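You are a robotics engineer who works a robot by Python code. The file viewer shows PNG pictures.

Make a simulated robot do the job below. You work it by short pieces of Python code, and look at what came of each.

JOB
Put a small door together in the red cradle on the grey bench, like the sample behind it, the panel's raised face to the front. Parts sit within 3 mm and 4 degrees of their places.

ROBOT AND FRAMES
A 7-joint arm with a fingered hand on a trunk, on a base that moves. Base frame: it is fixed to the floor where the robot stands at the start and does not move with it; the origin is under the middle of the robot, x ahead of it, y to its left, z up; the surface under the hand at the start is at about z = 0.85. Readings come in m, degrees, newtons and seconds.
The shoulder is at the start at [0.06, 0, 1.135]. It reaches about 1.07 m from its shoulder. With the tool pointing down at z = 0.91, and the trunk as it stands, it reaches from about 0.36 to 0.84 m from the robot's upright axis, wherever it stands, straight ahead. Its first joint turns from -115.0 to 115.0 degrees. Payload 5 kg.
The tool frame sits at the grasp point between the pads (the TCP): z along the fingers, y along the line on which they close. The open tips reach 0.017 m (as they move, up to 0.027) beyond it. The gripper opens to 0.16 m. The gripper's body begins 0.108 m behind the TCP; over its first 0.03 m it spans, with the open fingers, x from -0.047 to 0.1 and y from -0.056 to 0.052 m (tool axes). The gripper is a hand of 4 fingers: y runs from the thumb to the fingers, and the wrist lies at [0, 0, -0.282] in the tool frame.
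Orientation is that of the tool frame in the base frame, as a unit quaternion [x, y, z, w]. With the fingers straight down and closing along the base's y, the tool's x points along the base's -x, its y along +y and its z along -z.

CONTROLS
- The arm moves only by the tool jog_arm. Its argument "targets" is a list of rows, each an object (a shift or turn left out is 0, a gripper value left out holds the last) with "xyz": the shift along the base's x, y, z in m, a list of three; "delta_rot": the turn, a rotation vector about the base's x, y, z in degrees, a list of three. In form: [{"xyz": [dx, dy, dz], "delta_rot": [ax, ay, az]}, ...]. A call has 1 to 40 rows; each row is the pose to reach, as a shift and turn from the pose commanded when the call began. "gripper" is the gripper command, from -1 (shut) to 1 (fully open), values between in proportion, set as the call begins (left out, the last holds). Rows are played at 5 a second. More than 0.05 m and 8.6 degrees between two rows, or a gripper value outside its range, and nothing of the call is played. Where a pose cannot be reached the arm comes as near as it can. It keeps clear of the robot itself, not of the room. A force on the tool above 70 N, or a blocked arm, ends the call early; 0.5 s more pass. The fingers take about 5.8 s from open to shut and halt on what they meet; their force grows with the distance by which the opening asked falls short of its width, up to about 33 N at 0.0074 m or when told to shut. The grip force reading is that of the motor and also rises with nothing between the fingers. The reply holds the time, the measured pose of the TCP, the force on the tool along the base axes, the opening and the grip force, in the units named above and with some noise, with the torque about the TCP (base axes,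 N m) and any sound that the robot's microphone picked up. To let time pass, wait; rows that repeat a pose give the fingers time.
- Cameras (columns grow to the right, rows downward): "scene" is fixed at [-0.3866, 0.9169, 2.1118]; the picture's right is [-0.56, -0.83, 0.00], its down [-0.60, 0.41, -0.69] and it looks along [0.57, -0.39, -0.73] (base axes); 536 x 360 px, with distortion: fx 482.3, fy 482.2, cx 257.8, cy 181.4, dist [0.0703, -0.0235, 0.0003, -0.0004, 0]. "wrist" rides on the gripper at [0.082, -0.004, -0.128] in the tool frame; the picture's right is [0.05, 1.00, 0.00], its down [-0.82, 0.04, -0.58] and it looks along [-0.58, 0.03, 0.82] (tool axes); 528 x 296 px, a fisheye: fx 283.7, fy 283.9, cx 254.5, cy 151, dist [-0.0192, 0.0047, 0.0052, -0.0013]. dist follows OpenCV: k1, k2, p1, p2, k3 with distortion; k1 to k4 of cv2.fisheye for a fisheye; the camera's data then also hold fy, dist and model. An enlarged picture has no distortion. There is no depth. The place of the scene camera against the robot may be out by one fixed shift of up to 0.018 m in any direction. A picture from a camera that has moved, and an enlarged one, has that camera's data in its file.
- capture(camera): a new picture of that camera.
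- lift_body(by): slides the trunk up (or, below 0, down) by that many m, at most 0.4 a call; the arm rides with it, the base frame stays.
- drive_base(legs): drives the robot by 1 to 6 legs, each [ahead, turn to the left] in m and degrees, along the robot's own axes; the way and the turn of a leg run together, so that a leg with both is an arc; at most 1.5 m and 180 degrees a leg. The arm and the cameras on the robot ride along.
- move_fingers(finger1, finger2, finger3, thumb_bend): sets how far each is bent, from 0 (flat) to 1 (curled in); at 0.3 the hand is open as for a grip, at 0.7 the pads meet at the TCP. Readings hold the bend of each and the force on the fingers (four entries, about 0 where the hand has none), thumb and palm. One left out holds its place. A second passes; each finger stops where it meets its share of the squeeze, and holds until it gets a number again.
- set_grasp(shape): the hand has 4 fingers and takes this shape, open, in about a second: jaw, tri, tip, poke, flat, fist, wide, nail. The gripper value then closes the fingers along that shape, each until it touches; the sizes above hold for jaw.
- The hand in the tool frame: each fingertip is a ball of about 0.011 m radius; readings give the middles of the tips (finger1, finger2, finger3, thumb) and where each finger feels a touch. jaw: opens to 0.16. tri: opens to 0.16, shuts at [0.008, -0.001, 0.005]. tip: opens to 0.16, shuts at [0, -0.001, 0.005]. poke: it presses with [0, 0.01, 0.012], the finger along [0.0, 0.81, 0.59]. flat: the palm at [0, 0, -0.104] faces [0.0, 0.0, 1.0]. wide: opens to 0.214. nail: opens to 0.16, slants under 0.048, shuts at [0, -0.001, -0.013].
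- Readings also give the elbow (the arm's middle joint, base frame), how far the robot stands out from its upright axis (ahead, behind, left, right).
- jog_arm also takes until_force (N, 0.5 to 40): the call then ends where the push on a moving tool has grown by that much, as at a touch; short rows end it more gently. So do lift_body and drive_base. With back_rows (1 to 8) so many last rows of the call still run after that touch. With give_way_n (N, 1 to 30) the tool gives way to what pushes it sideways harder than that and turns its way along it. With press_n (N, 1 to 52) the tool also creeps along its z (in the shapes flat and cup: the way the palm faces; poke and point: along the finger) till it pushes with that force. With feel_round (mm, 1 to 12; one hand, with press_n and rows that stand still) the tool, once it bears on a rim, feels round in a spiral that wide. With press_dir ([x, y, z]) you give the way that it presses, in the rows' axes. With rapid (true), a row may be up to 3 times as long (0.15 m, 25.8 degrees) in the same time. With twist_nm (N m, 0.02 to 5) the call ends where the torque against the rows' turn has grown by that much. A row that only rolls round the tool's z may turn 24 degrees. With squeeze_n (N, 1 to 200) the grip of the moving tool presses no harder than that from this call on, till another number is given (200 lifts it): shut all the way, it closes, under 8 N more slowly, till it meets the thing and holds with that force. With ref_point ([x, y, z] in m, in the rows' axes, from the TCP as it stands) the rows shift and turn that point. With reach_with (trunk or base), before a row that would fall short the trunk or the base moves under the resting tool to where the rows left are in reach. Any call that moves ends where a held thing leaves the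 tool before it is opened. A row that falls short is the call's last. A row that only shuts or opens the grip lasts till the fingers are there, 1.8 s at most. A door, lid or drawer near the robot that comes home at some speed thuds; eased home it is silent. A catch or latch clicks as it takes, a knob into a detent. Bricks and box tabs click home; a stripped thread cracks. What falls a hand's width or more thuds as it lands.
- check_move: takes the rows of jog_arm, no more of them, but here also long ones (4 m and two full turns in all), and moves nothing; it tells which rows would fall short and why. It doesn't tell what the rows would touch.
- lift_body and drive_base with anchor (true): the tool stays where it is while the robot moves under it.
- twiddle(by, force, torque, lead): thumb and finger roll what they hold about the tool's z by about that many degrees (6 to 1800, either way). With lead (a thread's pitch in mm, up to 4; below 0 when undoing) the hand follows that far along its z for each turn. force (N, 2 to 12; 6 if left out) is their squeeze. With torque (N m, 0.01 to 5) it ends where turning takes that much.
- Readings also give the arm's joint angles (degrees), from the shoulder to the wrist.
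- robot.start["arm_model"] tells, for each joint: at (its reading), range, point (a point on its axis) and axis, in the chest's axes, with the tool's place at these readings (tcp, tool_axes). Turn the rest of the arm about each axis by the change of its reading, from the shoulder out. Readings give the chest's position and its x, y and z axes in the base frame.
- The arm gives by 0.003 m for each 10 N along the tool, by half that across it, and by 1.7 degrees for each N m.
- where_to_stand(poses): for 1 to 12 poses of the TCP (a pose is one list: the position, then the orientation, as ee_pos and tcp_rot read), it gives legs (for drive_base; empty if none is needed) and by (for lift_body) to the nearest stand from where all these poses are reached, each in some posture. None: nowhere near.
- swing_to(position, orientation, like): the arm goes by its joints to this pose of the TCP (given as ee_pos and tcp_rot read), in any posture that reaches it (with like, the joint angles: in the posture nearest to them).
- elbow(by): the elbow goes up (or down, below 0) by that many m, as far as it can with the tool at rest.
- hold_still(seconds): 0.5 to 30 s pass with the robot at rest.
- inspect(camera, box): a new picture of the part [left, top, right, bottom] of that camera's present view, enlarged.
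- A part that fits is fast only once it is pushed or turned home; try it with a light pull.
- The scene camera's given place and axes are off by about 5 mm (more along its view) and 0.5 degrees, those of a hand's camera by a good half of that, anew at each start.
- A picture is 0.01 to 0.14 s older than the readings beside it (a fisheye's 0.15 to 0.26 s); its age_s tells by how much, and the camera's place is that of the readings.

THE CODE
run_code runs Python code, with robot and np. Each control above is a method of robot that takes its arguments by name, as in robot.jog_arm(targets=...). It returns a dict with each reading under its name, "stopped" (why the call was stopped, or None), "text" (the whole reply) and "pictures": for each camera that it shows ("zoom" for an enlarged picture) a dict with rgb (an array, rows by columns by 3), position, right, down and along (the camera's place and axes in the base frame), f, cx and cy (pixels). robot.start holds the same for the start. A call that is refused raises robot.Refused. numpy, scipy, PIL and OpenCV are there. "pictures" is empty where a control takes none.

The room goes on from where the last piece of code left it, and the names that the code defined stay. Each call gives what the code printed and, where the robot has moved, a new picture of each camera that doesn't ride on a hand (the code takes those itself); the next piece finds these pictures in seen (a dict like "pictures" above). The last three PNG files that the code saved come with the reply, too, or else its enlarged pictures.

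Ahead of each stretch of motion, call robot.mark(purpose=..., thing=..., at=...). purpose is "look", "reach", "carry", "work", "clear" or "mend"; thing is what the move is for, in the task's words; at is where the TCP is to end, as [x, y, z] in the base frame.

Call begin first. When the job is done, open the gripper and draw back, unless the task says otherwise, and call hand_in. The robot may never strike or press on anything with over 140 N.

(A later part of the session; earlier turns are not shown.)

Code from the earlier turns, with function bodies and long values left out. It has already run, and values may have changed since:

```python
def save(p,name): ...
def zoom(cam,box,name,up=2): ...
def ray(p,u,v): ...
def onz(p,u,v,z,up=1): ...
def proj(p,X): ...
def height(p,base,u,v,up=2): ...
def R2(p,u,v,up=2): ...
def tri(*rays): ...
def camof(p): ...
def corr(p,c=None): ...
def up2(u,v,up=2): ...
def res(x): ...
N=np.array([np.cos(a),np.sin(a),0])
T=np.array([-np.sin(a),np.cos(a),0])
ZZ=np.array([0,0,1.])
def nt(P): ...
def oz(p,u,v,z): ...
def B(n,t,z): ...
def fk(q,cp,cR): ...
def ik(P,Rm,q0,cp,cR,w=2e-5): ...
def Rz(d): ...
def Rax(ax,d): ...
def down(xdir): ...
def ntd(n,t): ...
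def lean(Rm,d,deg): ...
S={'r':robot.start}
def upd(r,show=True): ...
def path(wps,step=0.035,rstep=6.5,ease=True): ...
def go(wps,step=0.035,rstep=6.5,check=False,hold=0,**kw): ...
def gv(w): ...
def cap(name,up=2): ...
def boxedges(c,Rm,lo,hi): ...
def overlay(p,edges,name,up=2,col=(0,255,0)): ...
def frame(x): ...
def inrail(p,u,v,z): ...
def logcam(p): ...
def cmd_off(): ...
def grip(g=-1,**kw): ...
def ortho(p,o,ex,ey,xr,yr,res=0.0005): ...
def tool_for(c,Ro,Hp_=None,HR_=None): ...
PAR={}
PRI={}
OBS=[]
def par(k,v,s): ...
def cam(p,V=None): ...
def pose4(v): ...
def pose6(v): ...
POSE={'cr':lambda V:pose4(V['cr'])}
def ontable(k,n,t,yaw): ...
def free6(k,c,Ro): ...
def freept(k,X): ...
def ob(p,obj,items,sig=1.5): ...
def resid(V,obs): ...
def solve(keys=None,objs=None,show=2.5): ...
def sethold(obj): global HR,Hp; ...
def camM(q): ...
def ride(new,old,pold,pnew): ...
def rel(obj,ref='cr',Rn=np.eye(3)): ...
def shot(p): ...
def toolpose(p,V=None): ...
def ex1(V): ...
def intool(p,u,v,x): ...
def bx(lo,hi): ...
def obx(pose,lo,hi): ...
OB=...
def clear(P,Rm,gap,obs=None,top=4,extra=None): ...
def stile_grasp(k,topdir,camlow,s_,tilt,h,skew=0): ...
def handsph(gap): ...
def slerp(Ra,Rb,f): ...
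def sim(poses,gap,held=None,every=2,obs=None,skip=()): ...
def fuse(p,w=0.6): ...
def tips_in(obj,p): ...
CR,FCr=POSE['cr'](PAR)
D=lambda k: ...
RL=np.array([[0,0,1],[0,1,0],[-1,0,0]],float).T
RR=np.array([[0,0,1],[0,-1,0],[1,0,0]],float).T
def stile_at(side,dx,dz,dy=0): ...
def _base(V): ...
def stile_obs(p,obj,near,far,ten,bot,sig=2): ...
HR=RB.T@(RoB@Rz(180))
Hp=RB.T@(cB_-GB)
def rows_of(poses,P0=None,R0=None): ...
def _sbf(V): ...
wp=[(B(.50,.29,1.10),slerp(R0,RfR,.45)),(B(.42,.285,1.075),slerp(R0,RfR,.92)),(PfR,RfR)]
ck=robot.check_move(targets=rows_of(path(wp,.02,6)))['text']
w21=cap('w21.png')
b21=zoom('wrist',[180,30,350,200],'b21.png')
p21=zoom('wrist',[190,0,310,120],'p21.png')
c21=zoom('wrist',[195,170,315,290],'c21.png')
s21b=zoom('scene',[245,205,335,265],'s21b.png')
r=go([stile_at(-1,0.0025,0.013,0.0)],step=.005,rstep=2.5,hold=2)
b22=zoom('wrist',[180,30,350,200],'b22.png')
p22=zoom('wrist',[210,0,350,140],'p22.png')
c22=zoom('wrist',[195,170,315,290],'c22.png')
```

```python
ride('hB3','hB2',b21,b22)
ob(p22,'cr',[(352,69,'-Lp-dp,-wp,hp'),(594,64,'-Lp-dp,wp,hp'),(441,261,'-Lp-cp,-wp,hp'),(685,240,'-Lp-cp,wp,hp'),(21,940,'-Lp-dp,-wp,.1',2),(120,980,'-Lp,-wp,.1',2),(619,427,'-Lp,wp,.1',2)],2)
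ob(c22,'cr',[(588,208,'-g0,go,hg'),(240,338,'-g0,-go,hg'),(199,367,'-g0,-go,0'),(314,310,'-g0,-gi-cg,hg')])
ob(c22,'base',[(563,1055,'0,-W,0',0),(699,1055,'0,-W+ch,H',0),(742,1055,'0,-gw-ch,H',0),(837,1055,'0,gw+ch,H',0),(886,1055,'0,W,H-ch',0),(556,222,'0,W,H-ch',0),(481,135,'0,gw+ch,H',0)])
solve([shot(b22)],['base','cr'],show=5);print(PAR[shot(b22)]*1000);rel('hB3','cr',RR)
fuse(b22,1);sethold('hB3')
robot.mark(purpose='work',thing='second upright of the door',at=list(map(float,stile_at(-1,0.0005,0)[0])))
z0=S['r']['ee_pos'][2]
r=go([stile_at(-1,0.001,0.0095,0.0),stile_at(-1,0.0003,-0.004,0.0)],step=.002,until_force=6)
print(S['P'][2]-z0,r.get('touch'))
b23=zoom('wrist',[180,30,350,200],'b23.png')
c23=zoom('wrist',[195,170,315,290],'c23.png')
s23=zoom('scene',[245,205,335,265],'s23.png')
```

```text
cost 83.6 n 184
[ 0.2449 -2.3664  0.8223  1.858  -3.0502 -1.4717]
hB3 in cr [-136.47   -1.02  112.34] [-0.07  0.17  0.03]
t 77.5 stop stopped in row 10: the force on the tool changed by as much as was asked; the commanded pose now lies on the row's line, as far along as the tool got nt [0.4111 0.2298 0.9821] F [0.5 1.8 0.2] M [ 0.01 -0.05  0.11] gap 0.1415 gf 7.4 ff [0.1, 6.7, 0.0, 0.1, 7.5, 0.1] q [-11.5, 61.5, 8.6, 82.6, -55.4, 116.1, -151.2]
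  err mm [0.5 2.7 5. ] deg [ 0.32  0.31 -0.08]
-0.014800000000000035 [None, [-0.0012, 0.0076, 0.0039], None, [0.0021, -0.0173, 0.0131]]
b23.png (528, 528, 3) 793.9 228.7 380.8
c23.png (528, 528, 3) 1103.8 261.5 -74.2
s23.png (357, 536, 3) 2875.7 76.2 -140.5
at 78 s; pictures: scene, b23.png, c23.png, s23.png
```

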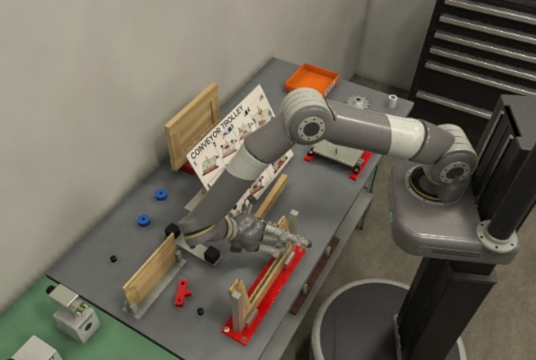

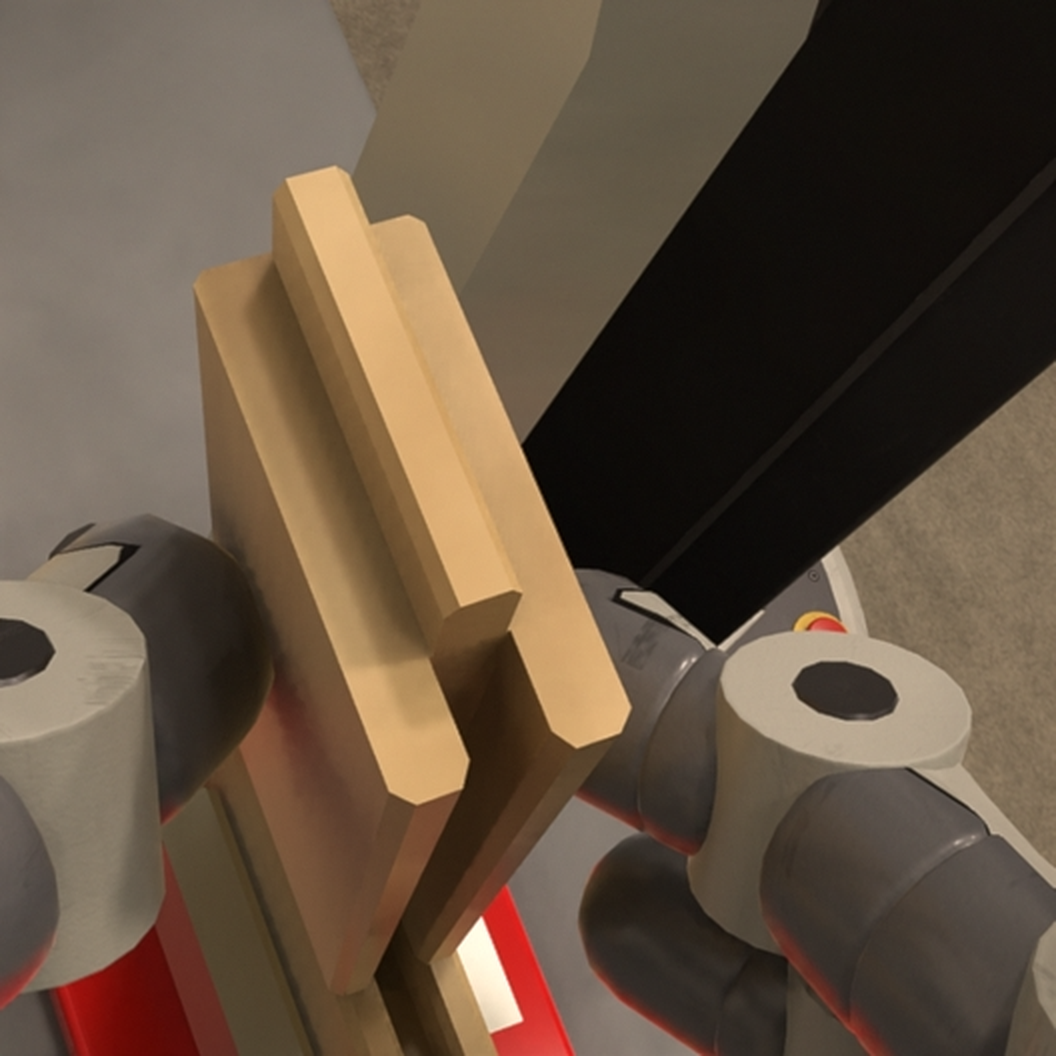

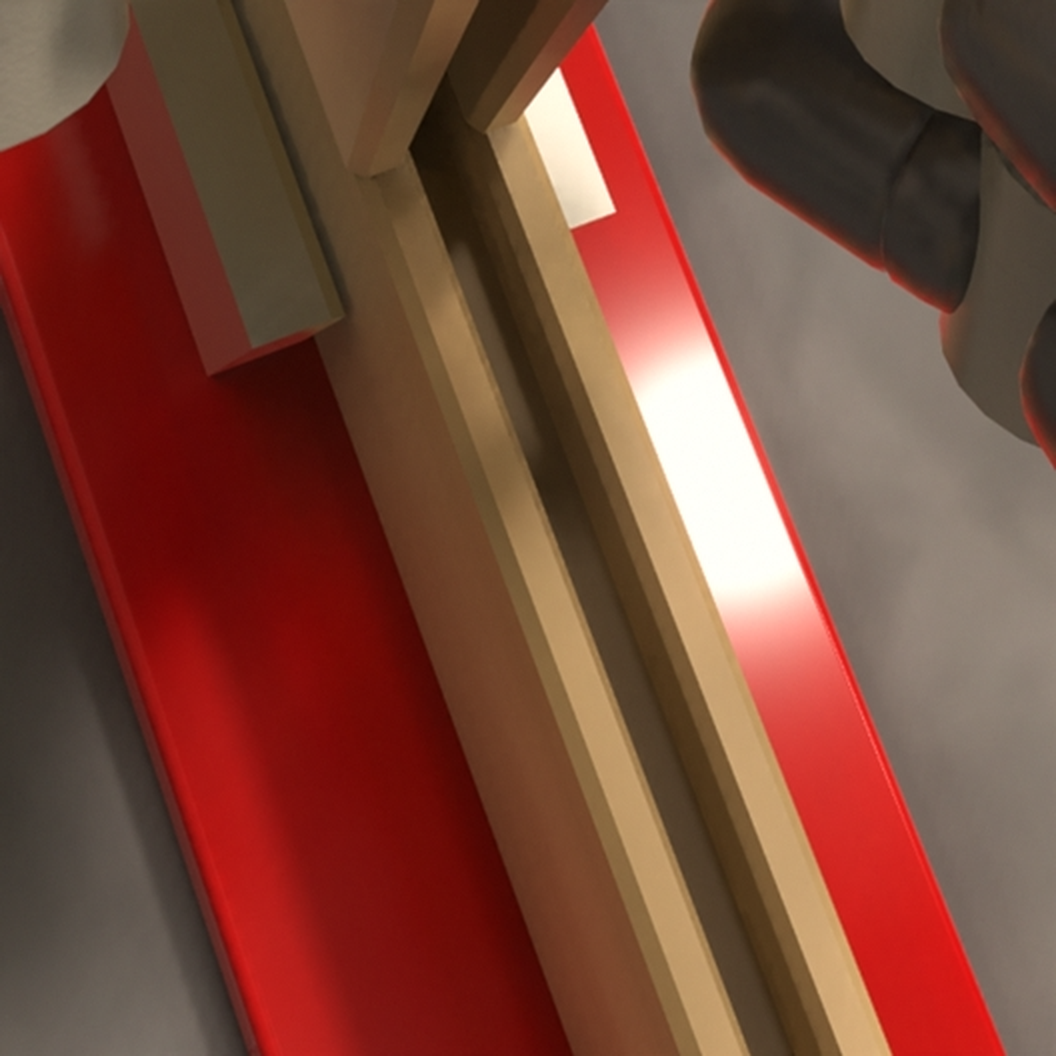

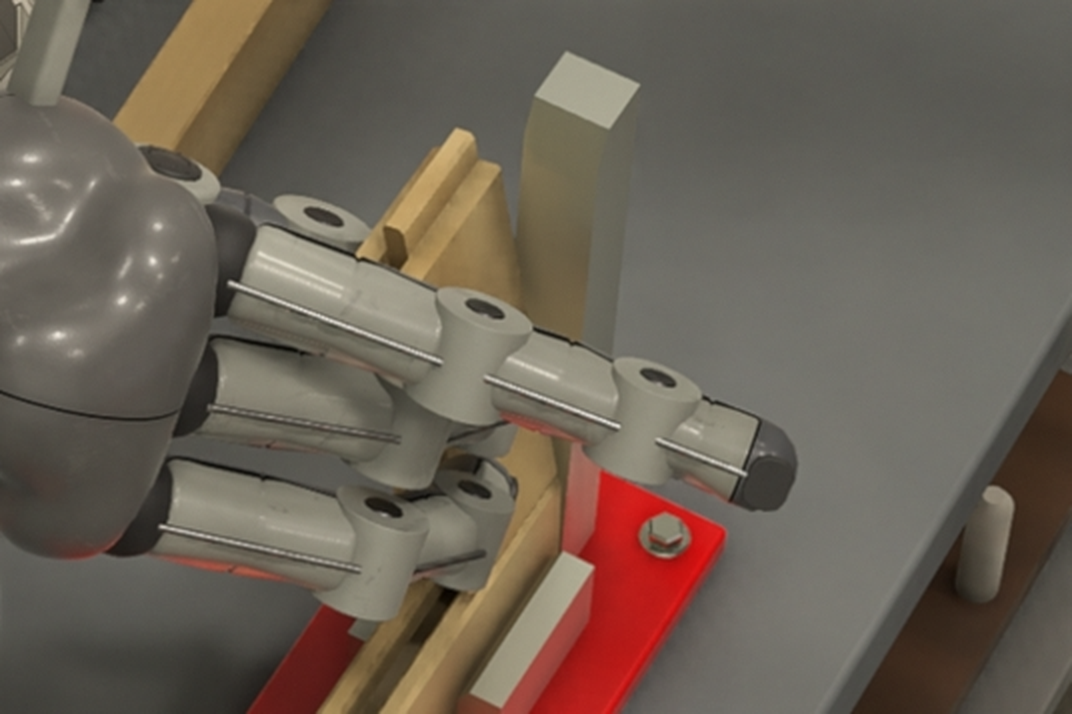

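```python
print(S['r']['text'])
s24=zoom('scene',[200,270,305,340],'s24.png')
s24b=zoom('scene',[190,200,340,350],'s24b.png')
w24=cap('w24.png')
```

```text
time_s: 77.5
ee_pos: [0.2741, 0.383, 0.9821]
tcp_rot: [0.667, -0.566, 0.242, 0.419]
ft_force: [-0.3, 1.8, 0.2]
moment: [0.03, -0.04, 0.11]
finger_gap: 0.1415
gripper_force: 7.4
shape: fingers
bend: [0.0, 0.68, 0.62, 0.67]
finger forces: [0.1, 6.7, 0.0, 0.1, 7.5, 0.1]
fingertips: [[0.0304, 0.1248, -0.015], [-0.0007, 0.0155, 0.0065], [-0.0297, 0.0261, 0.0052], [0.0001, -0.0273, 0.0096]]
touch: [-, [-0.0012, 0.0076, 0.0039], -, [0.0021, -0.0173, 0.0131]]
joint angles: [-11.5, 61.5, 8.6, 82.6, -55.4, 116.1, -151.2]
elbow: [0.2409, 0.3618, 1.4232]
joints allow a turn about the tool's z of: [350.0, -20.0]
trunk travel left (down, up): [-0.884, 0.106]
robot x, y, heading: [0.0328, 0.0013, 49.1]
stands out: [0.724, 0.302, 0.345, 0.345]
chest position: [0.0292, -0.0003, 1.2769]
chest axes: [[0.6528, 0.7575, -0.0002], [-0.7575, 0.6528, -0.0003], [-0.0001, 0.0003, 1.0]]
stopped in row 10: the force on the tool changed by as much as was asked; the commanded pose now lies on the row's line, as far along as the tool got
s24.png (357, 536, 3) 2468.4 294.8 -450.3
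s24b.png (357, 536, 3) 1159.3 250.7 -44.8
at 78 s; pictures: s24.png, s24b.png, w24.png
```

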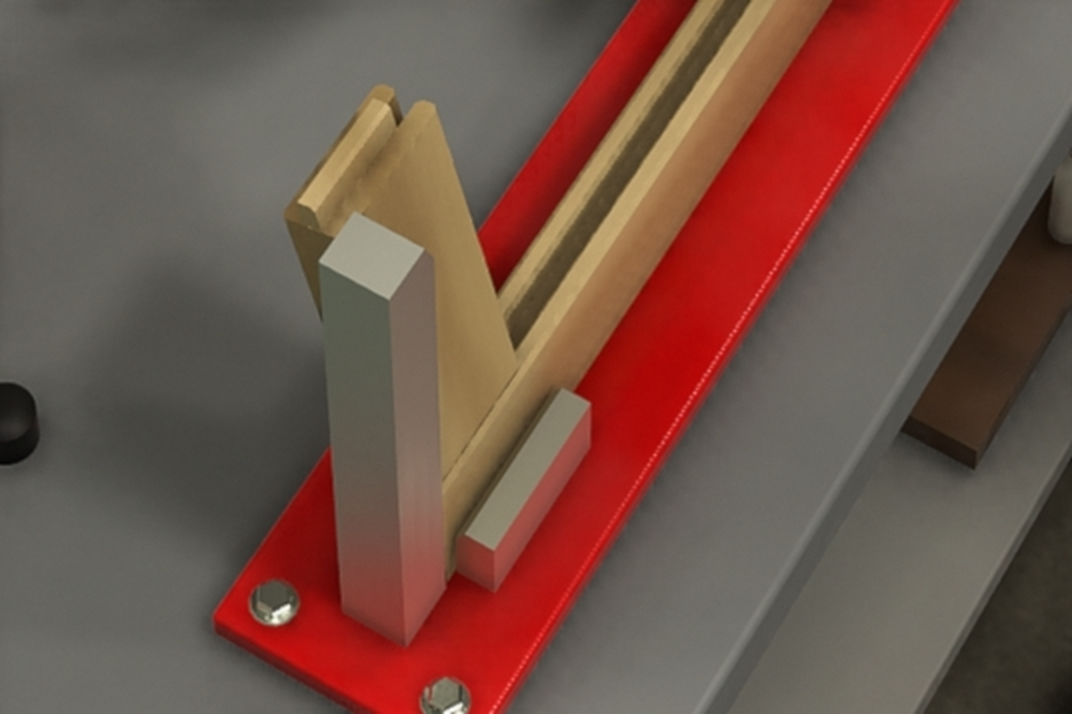

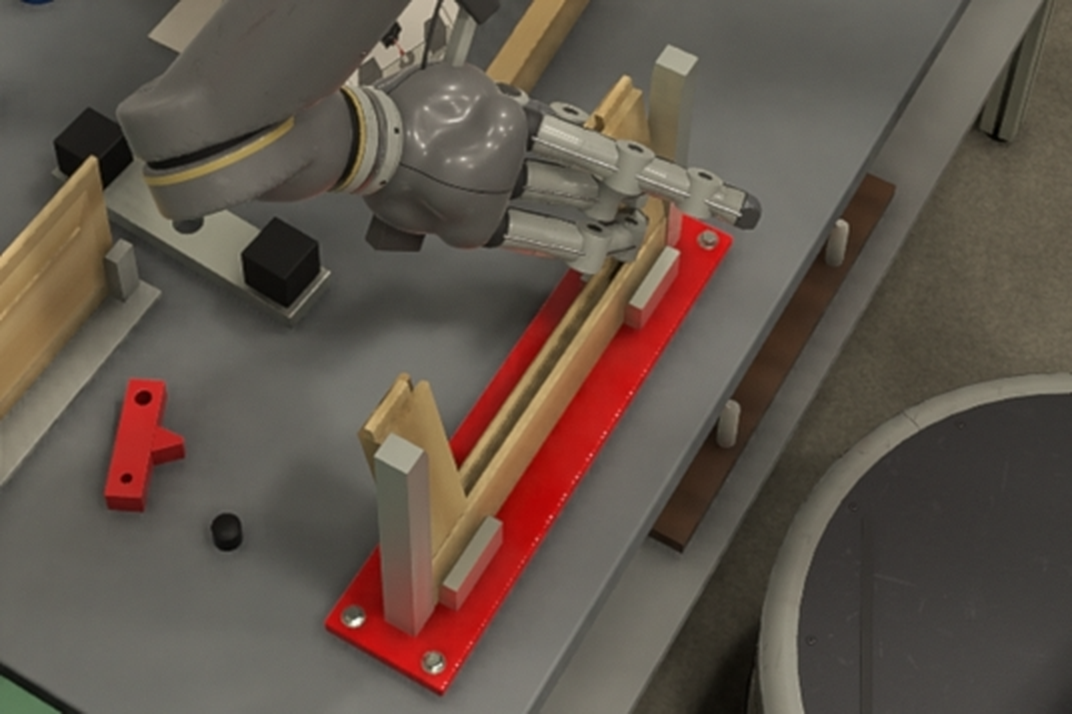

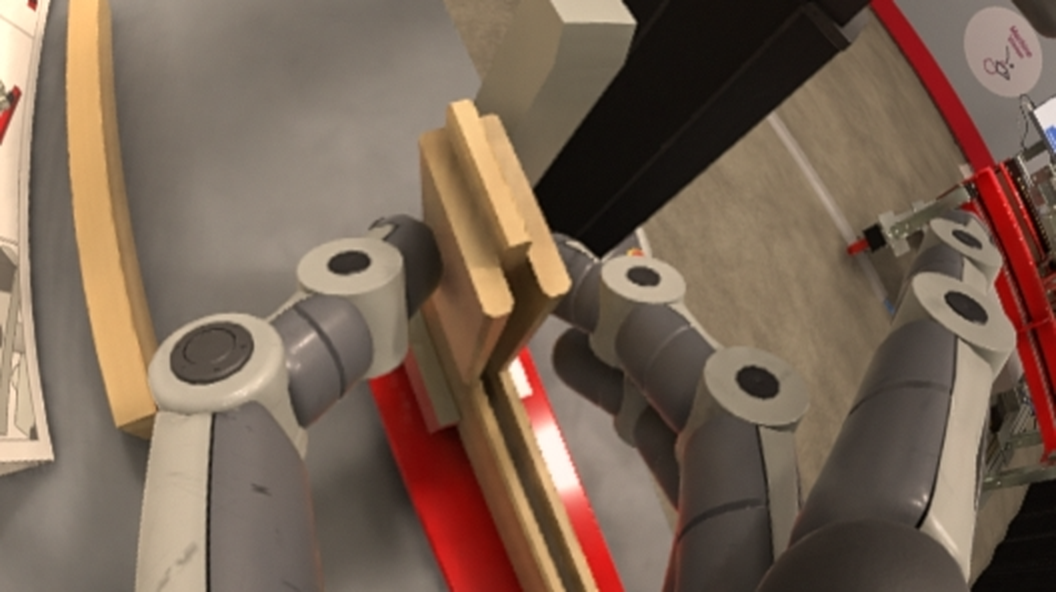

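```python
ob(c23,'cr',[(617,211,'-g0,go,hg'),(251,348,'-g0,-go,hg'),(208,376,'-g0,-go,0'),(330,319,'-g0,-gi-cg,hg'),(558,69,'-g0,go,hg',0),(130,10,'-g0,-go,hg',0)])
ob(b23,'cr',[(421,0,'-Lp-dp,-wp,.1',2),(356,168,'-Lp-dp,-wp,.1',2),(524,444,'-Lp,wp,.1',2),(790,62,'-Lp,wp,.1',2),(468,285,'-Lp,-wp,.1',2)],2)
p23=zoom('wrist',[230,0,350,120],'p23.png')
free6('hB4',*POSE['hB3'](PAR))
stile_obs(b23,'hB4',[(388,791),(415,806),(462,789),(579,748),(622,733),(631,707)],[None]*4,[(459,607),(512,590)],[(287,178),(336,166)])
ob(c23,'hB4',[(371,178,'-Ls,W-ch,H'),(403,165,'-Ls,gw+ch,H'),(486,134,'-Ls,-gw-ch,H'),(517,121,'-Ls,-W+ch,H')],2.5)
ob(s23,'hB4',[(500,168,'Ls,-W,.0008')],3)
free6('base2',*POSE['base'](PAR));PRI['base2']=(np.zeros(6),np.array([.001,.001,.003,.2,.01,.01]))
ob(c23,'base2',[(576,1055,'0,-W,0',0),(315,345,'0,-W,0',0),(701,1055,'0,-W+ch,H',0),(744,1055,'0,-gw-ch,H',0),(843,1055,'0,gw+ch,H',0),(893,1055,'0,W,H-ch',0),(570,230,'0,W,H-ch',0),(490,140,'0,gw+ch,H',0)],2)
ob(s24,'base2',[(830,0,'0,W,0',0),(580,388,'0,W,0',0),(697,0,'0,-W+ch,H',0),(500,292,'0,-W+ch,H',0)],2)
free6('L2',CR+FCr@np.array([.14,0,.099]),FCr@RL)
ob(s24,'L2',[(285,215,'Ls,-W,.0008'),(378,84,'Ls,-W+ch,H'),(434,103,'Ls,W-ch,H'),(516,356,'-Ls,W,H-ch'),(320,315,'0,-W,.0008',0),(444,478,'-Ls,W,0',2)],3)
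PRI['L2']=(np.zeros(6),np.array([.02,.02,.001,.02,.02,.3]))
solve(['hB4','base2','L2',shot(b23)],['hB4','base2','L2','cr'],show=4);rel('hB4','cr',RR);rel('base2');rel('L2','cr',RL);tips_in('hB4',b23)
```

```text
p23.png (528, 528, 3) 1032.9 110.8 641.4
  big cr -g0,go,hg [617. 211.] [  7.1 -14.3]
  big cr -g0,-go,hg [251. 348.] [ 13.1 -15.8]
  big cr -g0,-go,0 [208. 376.] [ 10.8 -15.2]
  big cr -g0,-gi-cg,hg [330. 319.] [ 12.5 -16.3]
  big cr -g0,go,hg [558.  69.] [-14.3]
  big cr -g0,-go,hg [130.  10.] [-17.9]
  big hB4 Ls,-W,.0008 [500. 168.] [-14.9  -1.3]
cost 219.7 n 192
hB4 in cr [-139.03  -15.92   99.14] [12.8  -0.55 -0.46]
base2 in cr [-1.77 -0.49 -0.95] [3.   0.4  0.19]
L2 in cr [139.19 -14.53  99.05] [11.69  1.15  1.16]
[[  62.3 -119.1   68.8]
 [  16.4  -20.6   29.2]
 [  -4.6  -24.3   51.5]
 [  11.8   17.4    9.7]]
[[2045.  543.]
 [ 596.  670.]
 [ 667.  907.]
 [ 166.  627.]]
at 78 s; pictures: p23.png
```

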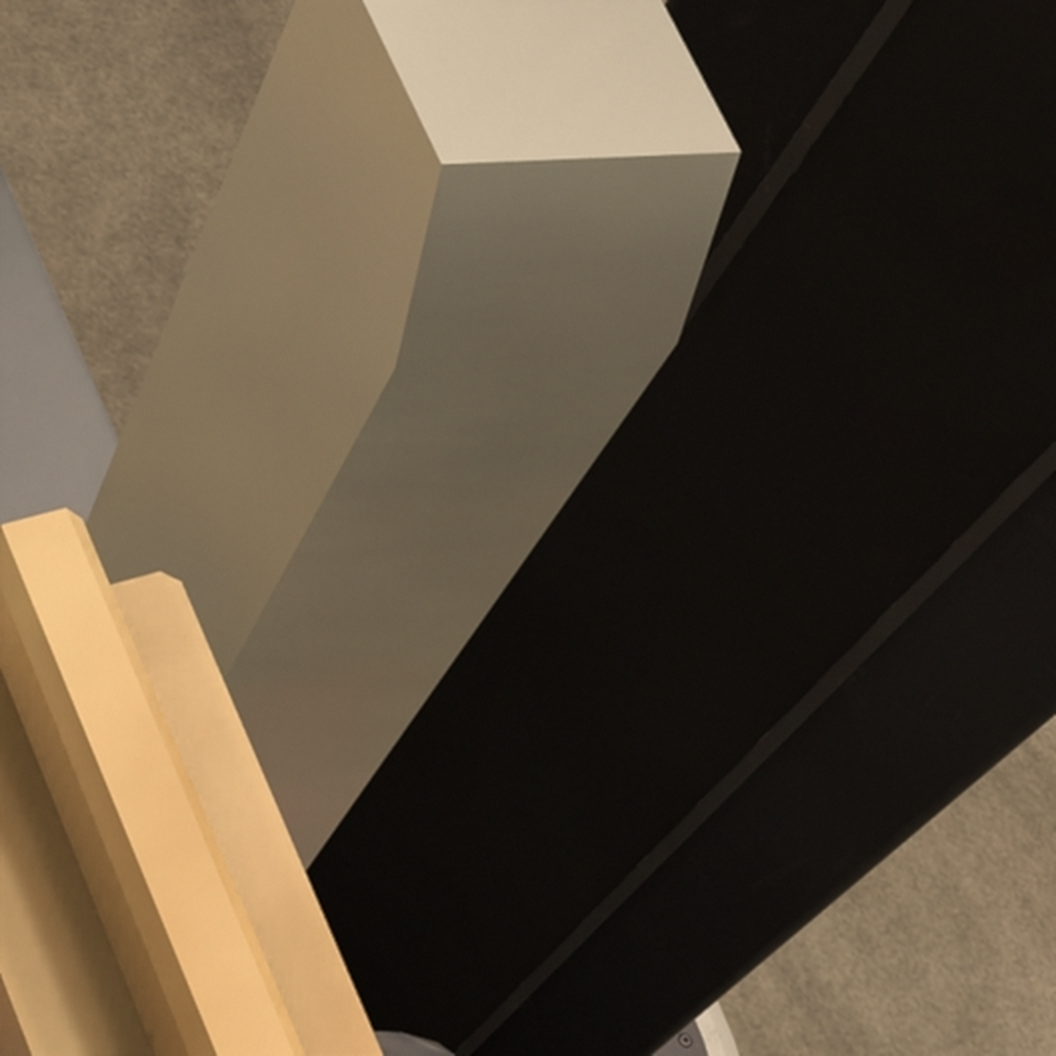

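```python
OBS[:]=[o for o in OBS if o[0] is not c23 and o[0] is not b23]
tgt=S['P']+FCr@np.array([-0.0005,0.0185,-0.0003])
robot.mark(purpose='mend',thing='second upright of the door',at=list(map(float,tgt)))
r=go([(tgt,Rax(FCr[:,0],-4)@S['R'])],step=.003,hold=2);print(r['bend'],r.get('touch'))
b25=zoom('wrist',[180,10,370,200],'b25.png')
s25=zoom('scene',[200,270,305,340],'s25.png')
s25b=zoom('scene',[245,205,335,265],'s25b.png')
```

```text
t 80.0 stop None nt [0.3954 0.2284 0.9835] F [2.  2.6 0.1] M [-0.06 -0.15  0.17] gap 0.1407 gf 8.6 ff [0.1, 8.0, 0.1, 0.1, 10.4, 0.0] q [-12.2, 58.4, 9.5, 88.1, -52.7, 109.7, -142.9]
  err mm [ 2.8 -1.   1.7] deg [-0.09 -0.23 -0.03]
[0.0, 0.67, 0.62, 0.69] [None, [-0.0007, 0.0095, 0.004], None, [0.0, -0.0163, 0.0139]]
b25.png (528, 528, 3) 681.2 201.6 399.3
s25.png (357, 536, 3) 2468.4 294.8 -450.3
s25b.png (357, 536, 3) 2875.7 76.2 -140.5
at 80 s; pictures: scene, b25.png, s25.png, s25b.png
```

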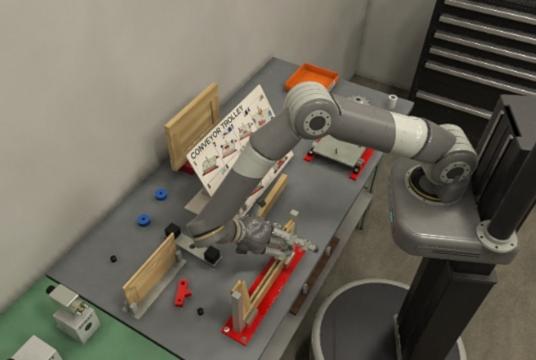

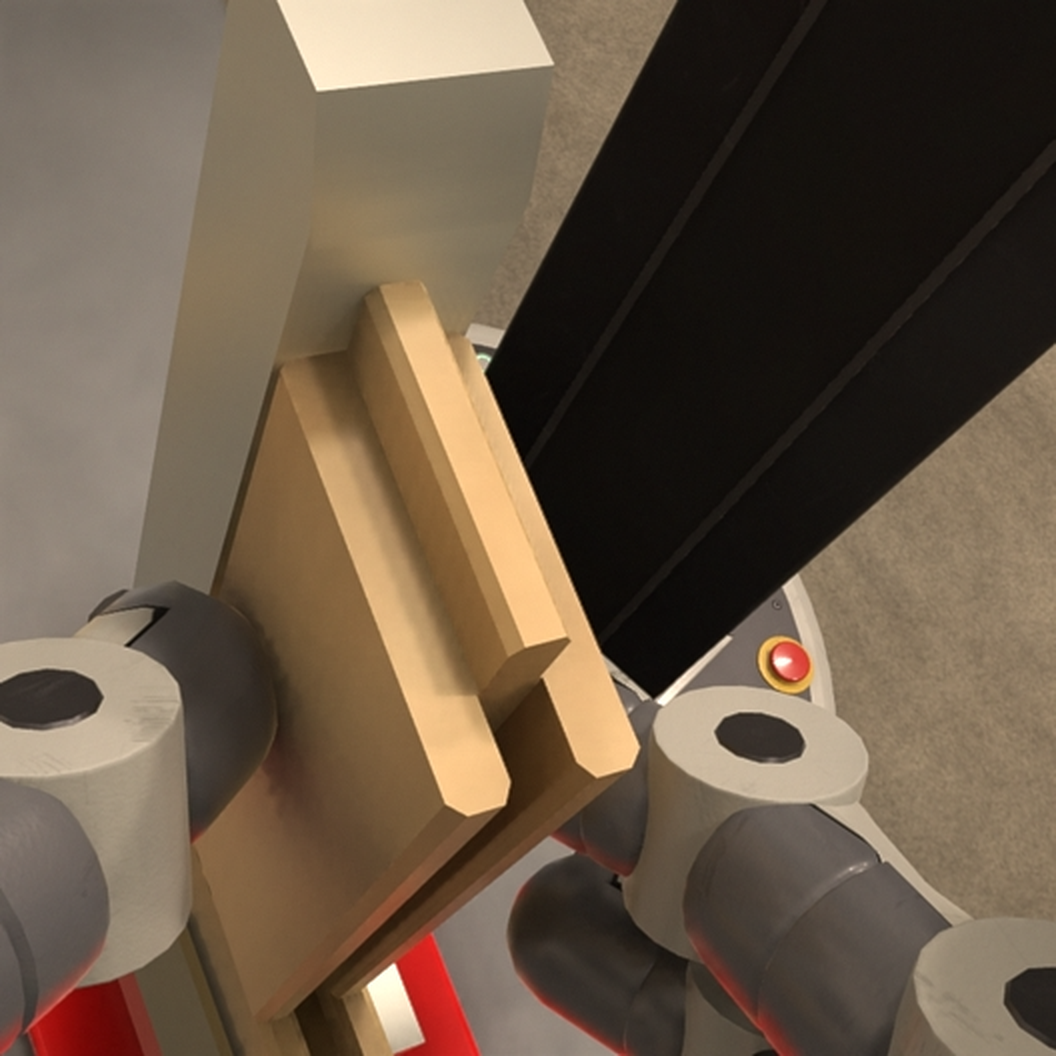

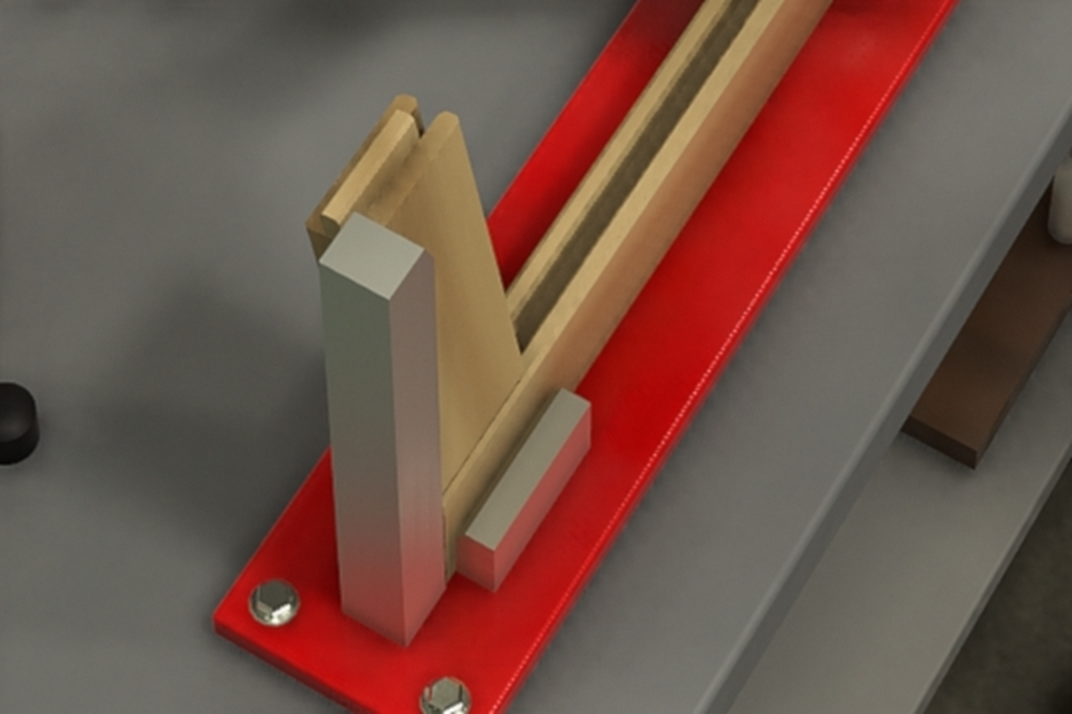

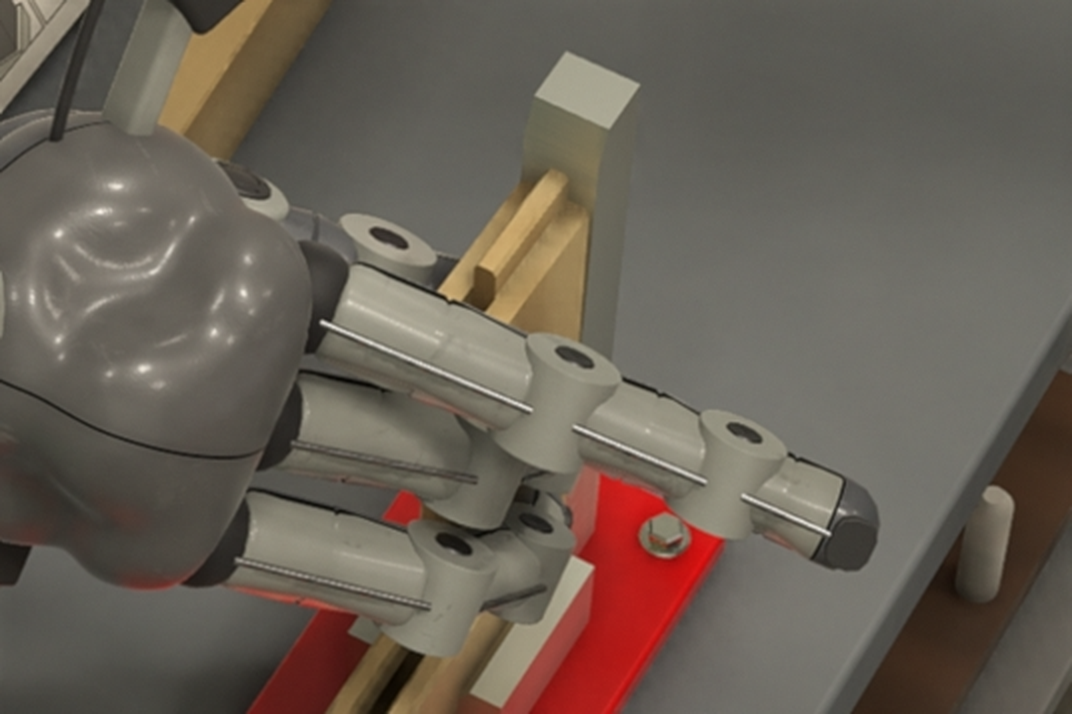

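```python
robot.mark(purpose='clear',thing='second upright of the door',at=list(map(float,S['P']+FCr[:,0]*.05+ZZ*.04)))
r=upd(robot.move_fingers(finger1=0.54,finger2=0.54,finger3=0.54,thumb_bend=0.54));print(r['fingertips'],r['bend'],r.get('touch'))
b26=zoom('wrist',[180,10,370,200],'b26.png')
s26=zoom('scene',[200,270,305,340],'s26.png')
s26b=zoom('scene',[245,205,335,265],'s26b.png')
```

```text
t 81.3 stop None nt [0.3936 0.2284 0.982 ] F [-0.4 -0.3 -0.9] M [-0.    0.02  0.  ] gap 0.1222 gf 0.0 ff [0.0, 0.0, 0.1, 0.1, 0.0, 0.1] q [-12.1, 58.5, 9.6, 88.1, -52.5, 109.8, -143.0]
[[0.0298, 0.0887, 0.0086], [0.0001, 0.0423, 0.0072], [-0.0298, 0.0428, 0.0069], [0.0, -0.0453, 0.0036]] [0.31, 0.54, 0.54, 0.53] None
b26.png (528, 528, 3) 681.2 201.6 399.3
s26.png (357, 536, 3) 2468.4 294.8 -450.3
s26b.png (357, 536, 3) 2875.7 76.2 -140.5
at 81 s; pictures: scene, b26.png, s26.png, s26b.png
```

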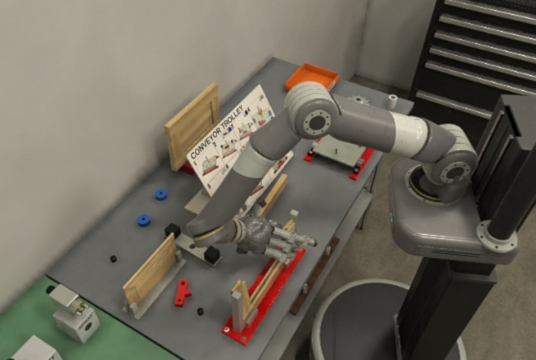

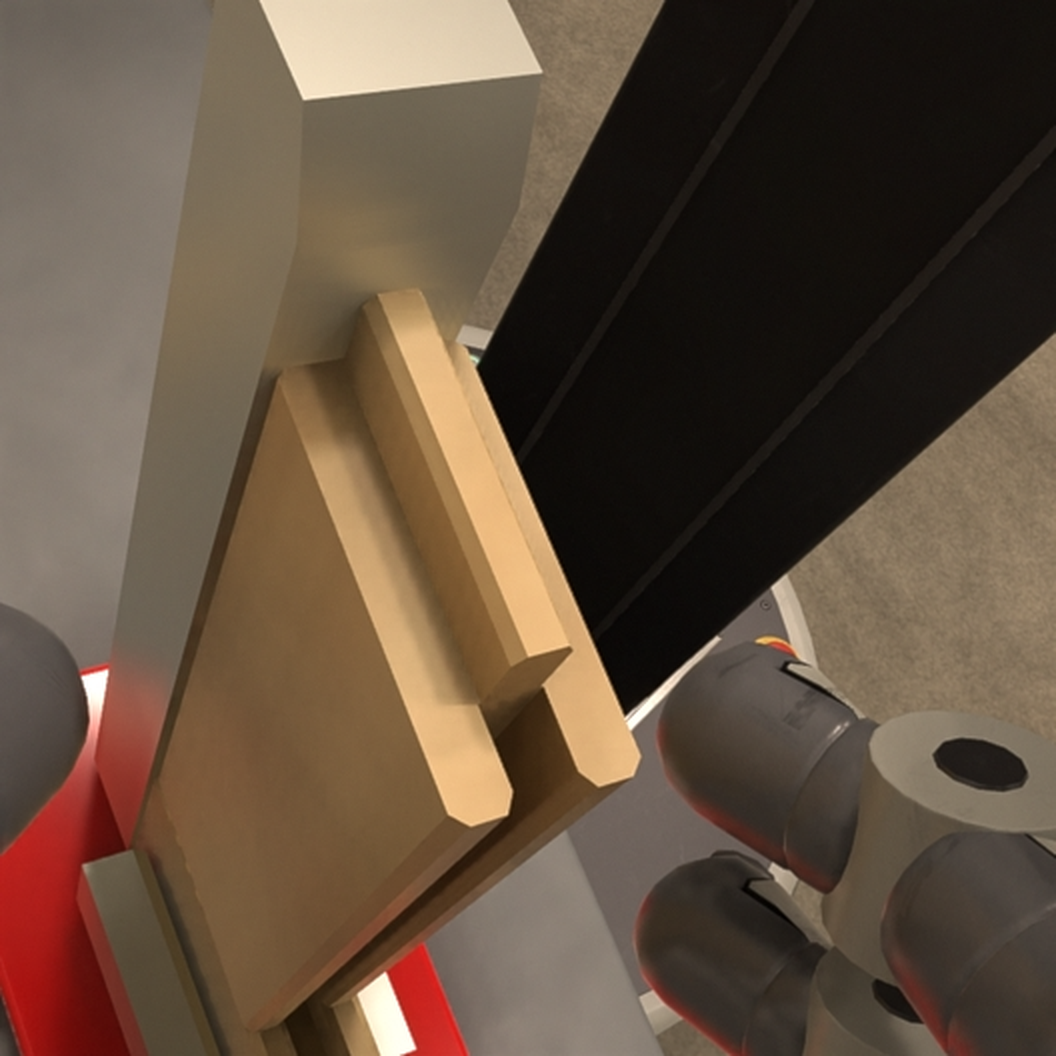

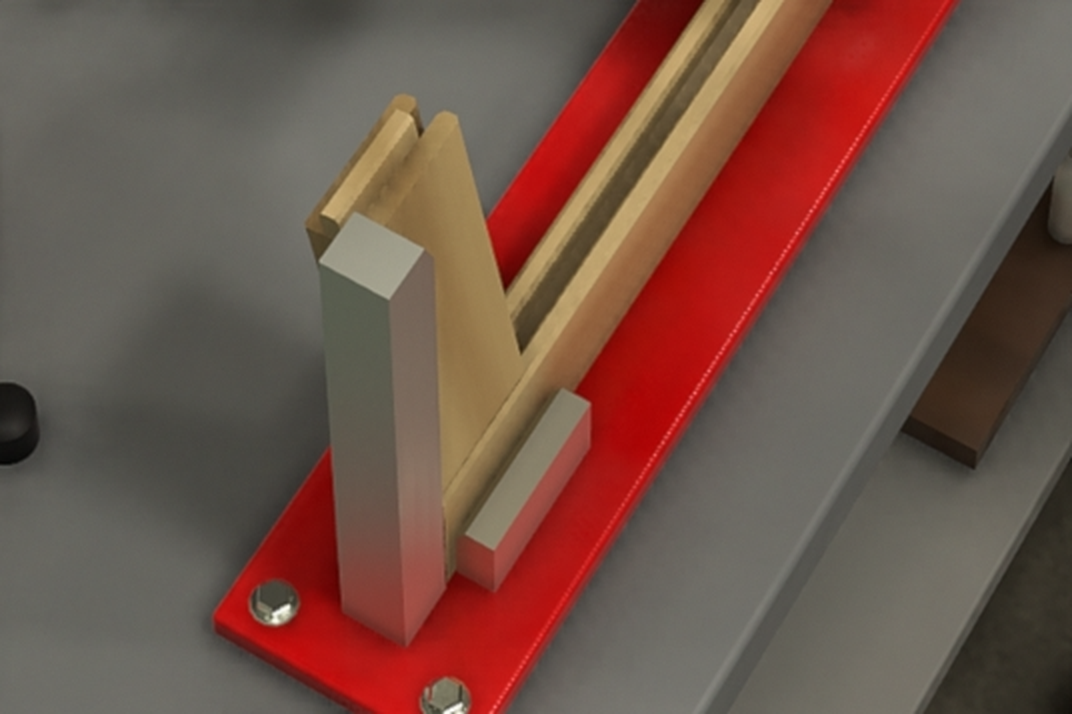

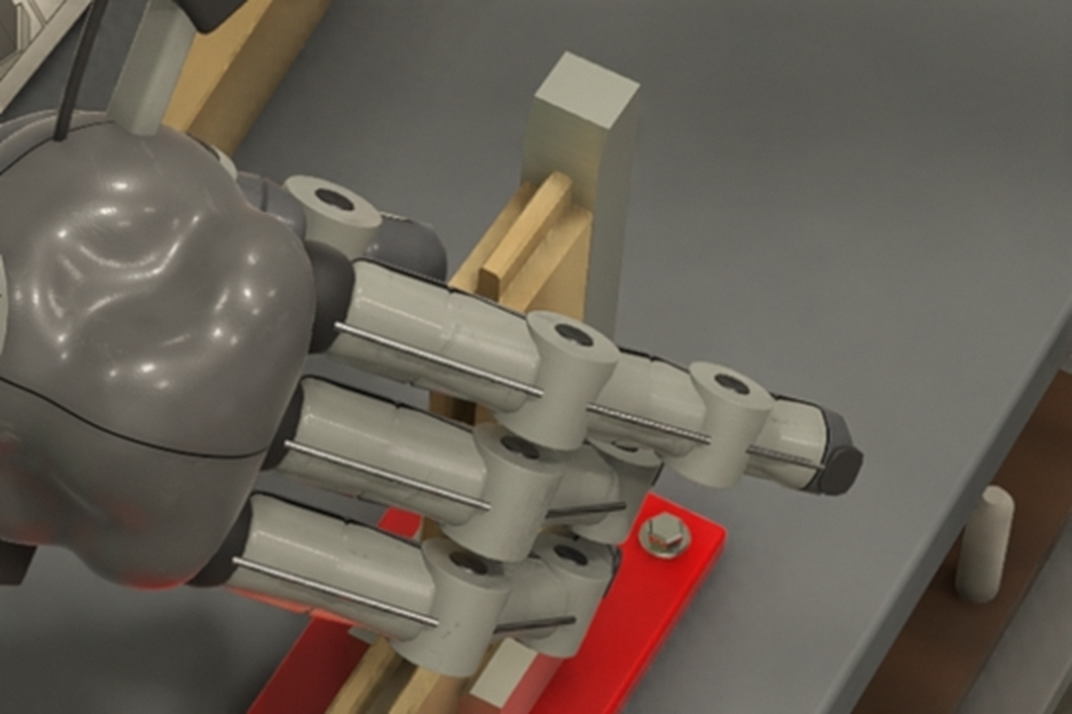

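```python
IDLE=set();OB.pop('sB',None)
OB['stR']=obx(POSE['cr'](PAR),[-.1405,-.0095,.044],[-.096,.0095,.164])
free6('L3',*POSE['L2'](PAR));PRI['L3']=(np.zeros(6),np.array([.02,.02,.001,.02,.02,.3]))
ob(s26,'L3',[(306,225,'Ls,-W,.0008'),(399,94,'Ls,-W+ch,H'),(455,113,'Ls,W-ch,H'),(522,360,'-Ls,W,H-ch')],3)
solve(['L3'],['L3']);rel('L3','cr',RL)
OB['stL']=obx(POSE['L3'](PAR),[-.055,-.0095,0],[.064,.0095,.044])
def C(x,y,z): return CR+FCr@np.array([x,y,z])
Rpan=down(FCr[:,0])@Rax([1,0,0],-8)
R0=S['R'].copy();P0_=S['P'].copy();Rmid=lean(down(-N),T,22)
wp=[(P0_+FCr@np.array([.05,-.006,.04]),R0),(C(-.02,-.015,.245),slerp(R0,Rmid,.5)),(C(.03,-.02,.265),Rmid),(C(.095,-.015,.245),slerp(Rmid,Rpan,.85)),(C(.104,-.014,.205),Rpan)]
ps=go(wp,step=.025,rstep=7.5,check=True);sim(ps,.05,every=3)
```

```text
cost 0.4 n 4
L3 in cr [138.96 -10.49  99.05] [8.97 1.38 1.52]
29 every row is in reach
fingertips at the last pose, as now bent (base frame): [[0.247, 0.639, 1.07], [0.219, 0.592, 1.066], [0.232, 0.566, 1.066], [0.14, 0.556, 1.057]]
0 [0.395 0.238 0.989] [ -13.   59.   10.   86.  -53.  112. -144.] 0.0 [(10.6, 'stR', 'th0'), (18.8, 'postR', 'th0'), (55.9, 'rail', 'f30')]
3 [0.401 0.287 1.035] [ -16.   56.    9.   81.  -54.  120. -144.] 0.0 [(24.9, 'stR', 'th0'), (56.8, 'stL', 'f32'), (61.1, 'postR', 'th0')]
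6 [0.406 0.307 1.085] [ -17.   46.    7.   85.  -46.  112. -122.] 0.0 [(63.9, 'stR', 'th0'), (71.7, 'stL', 'f31'), (84.2, 'postR', 'th0')]
9 [0.41  0.328 1.111] [-20.  38.   5.  90. -39. 101. -98.] 0.0 [(73.4, 'stL', 'f30'), (94.5, 'postL', 'f31'), (97.2, 'stR', 'th0')]
12 [0.413 0.354 1.123] [-26.  33.   2.  94. -37.  91. -73.] 0.0 [(79.3, 'stL', 'f30'), (90.3, 'postL', 'f30'), (121.1, 'stR', 'th0')]
15 [0.414 0.377 1.126] [-31.  31.  -2.  95. -35.  84. -48.] 0.0 [(76.5, 'stL', 'f10'), (79.4, 'postL', 'f10'), (135.2, 'stR', 'th0')]
18 [0.413 0.397 1.124] [-32.  30.  -4.  96. -28.  79. -28.] 0.0 [(67.3, 'postL', 'f10'), (70.6, 'stL', 'f10'), (146.6, 'stR', 'th0')]
21 [0.412 0.414 1.119] [-35.  28.  -7.  99. -21.  70.  -7.] 0.0 [(58.9, 'postL', 'f10'), (70.7, 'stL', 'f10'), (161.0, 'stR', 'th0')]
24 [0.41 0.43 1.11] [-39.  26. -11. 103. -16.  61.  17.] 0.0 [(57.0, 'postL', 'f10'), (69.7, 'stL', 'f10'), (178.8, 'stR', 'th0')]
27 [0.408 0.443 1.073] [-45.  28. -16. 107. -11.  48.  40.] 0.0 [(35.0, 'postL', 'th0'), (40.1, 'stL', 'th0'), (148.0, 'rail', 'th0')]
28 [0.408 0.444 1.066] [-45.  29. -16. 108. -10.  46.  42.] 0.0 [(29.5, 'postL', 'th0'), (34.7, 'stL', 'f20'), (140.6, 'rail', 'th0')]
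at 81 s; pictures: scene
```

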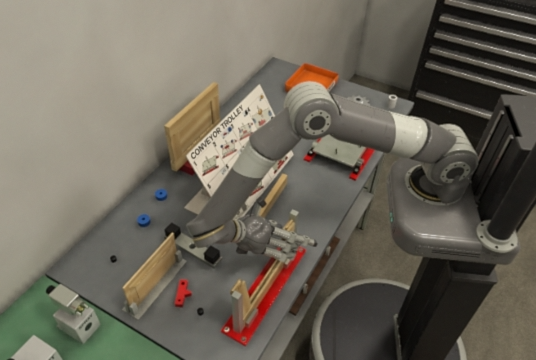

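```python
robot.mark(purpose='mend',thing='first upright of the door',at=list(map(float,C(.104,0,.142))))
r=go(wp,step=.025,rstep=7.5,gripper=gv(0.05),hold=1);print(r['shape'],r['fingertips'],r['bend'])
w27=cap('w27.png');logcam(w27);overlay(w27,boxedges(*POSE['L3'](PAR),[-.055,-.0095,0],[.055,.0095,.044])+boxedges(CR,FCr,[-.14,-.0095,.044],[-.096,.0095,.154]),'w27.png')
s27=zoom('scene',[190,200,340,350],'s27.png')
```

```text
t 87.7 stop None nt [0.4068 0.4429 1.0677] F [-0.5 -0.4 -0.2] M [0.03 0.03 0.02] gap 0.0507 gf 0.0 ff [0.0, 0.0, 0.1, 0.0, 0.1, 0.1] q [-43.8, 28.3, -13.8, 107.8, -12.3, 47.0, 43.7]
  err mm [-1.4 -1.2  1.6] deg [-0.1   0.05 -0.08]
jaw [[0.0302, 0.0361, 0.0061], [-0.0001, 0.0348, 0.006], [-0.0296, 0.035, 0.0056], [0.0, -0.0388, 0.0034]] [0.57, 0.58, 0.58, 0.57]
cam in tool [ 0.0829 -0.0033 -0.1275] [-28.0131 -26.8242  83.9866]
s27.png (357, 536, 3) 1159.3 250.7 -44.8
at 88 s; pictures: scene, w27.png, s27.png
```

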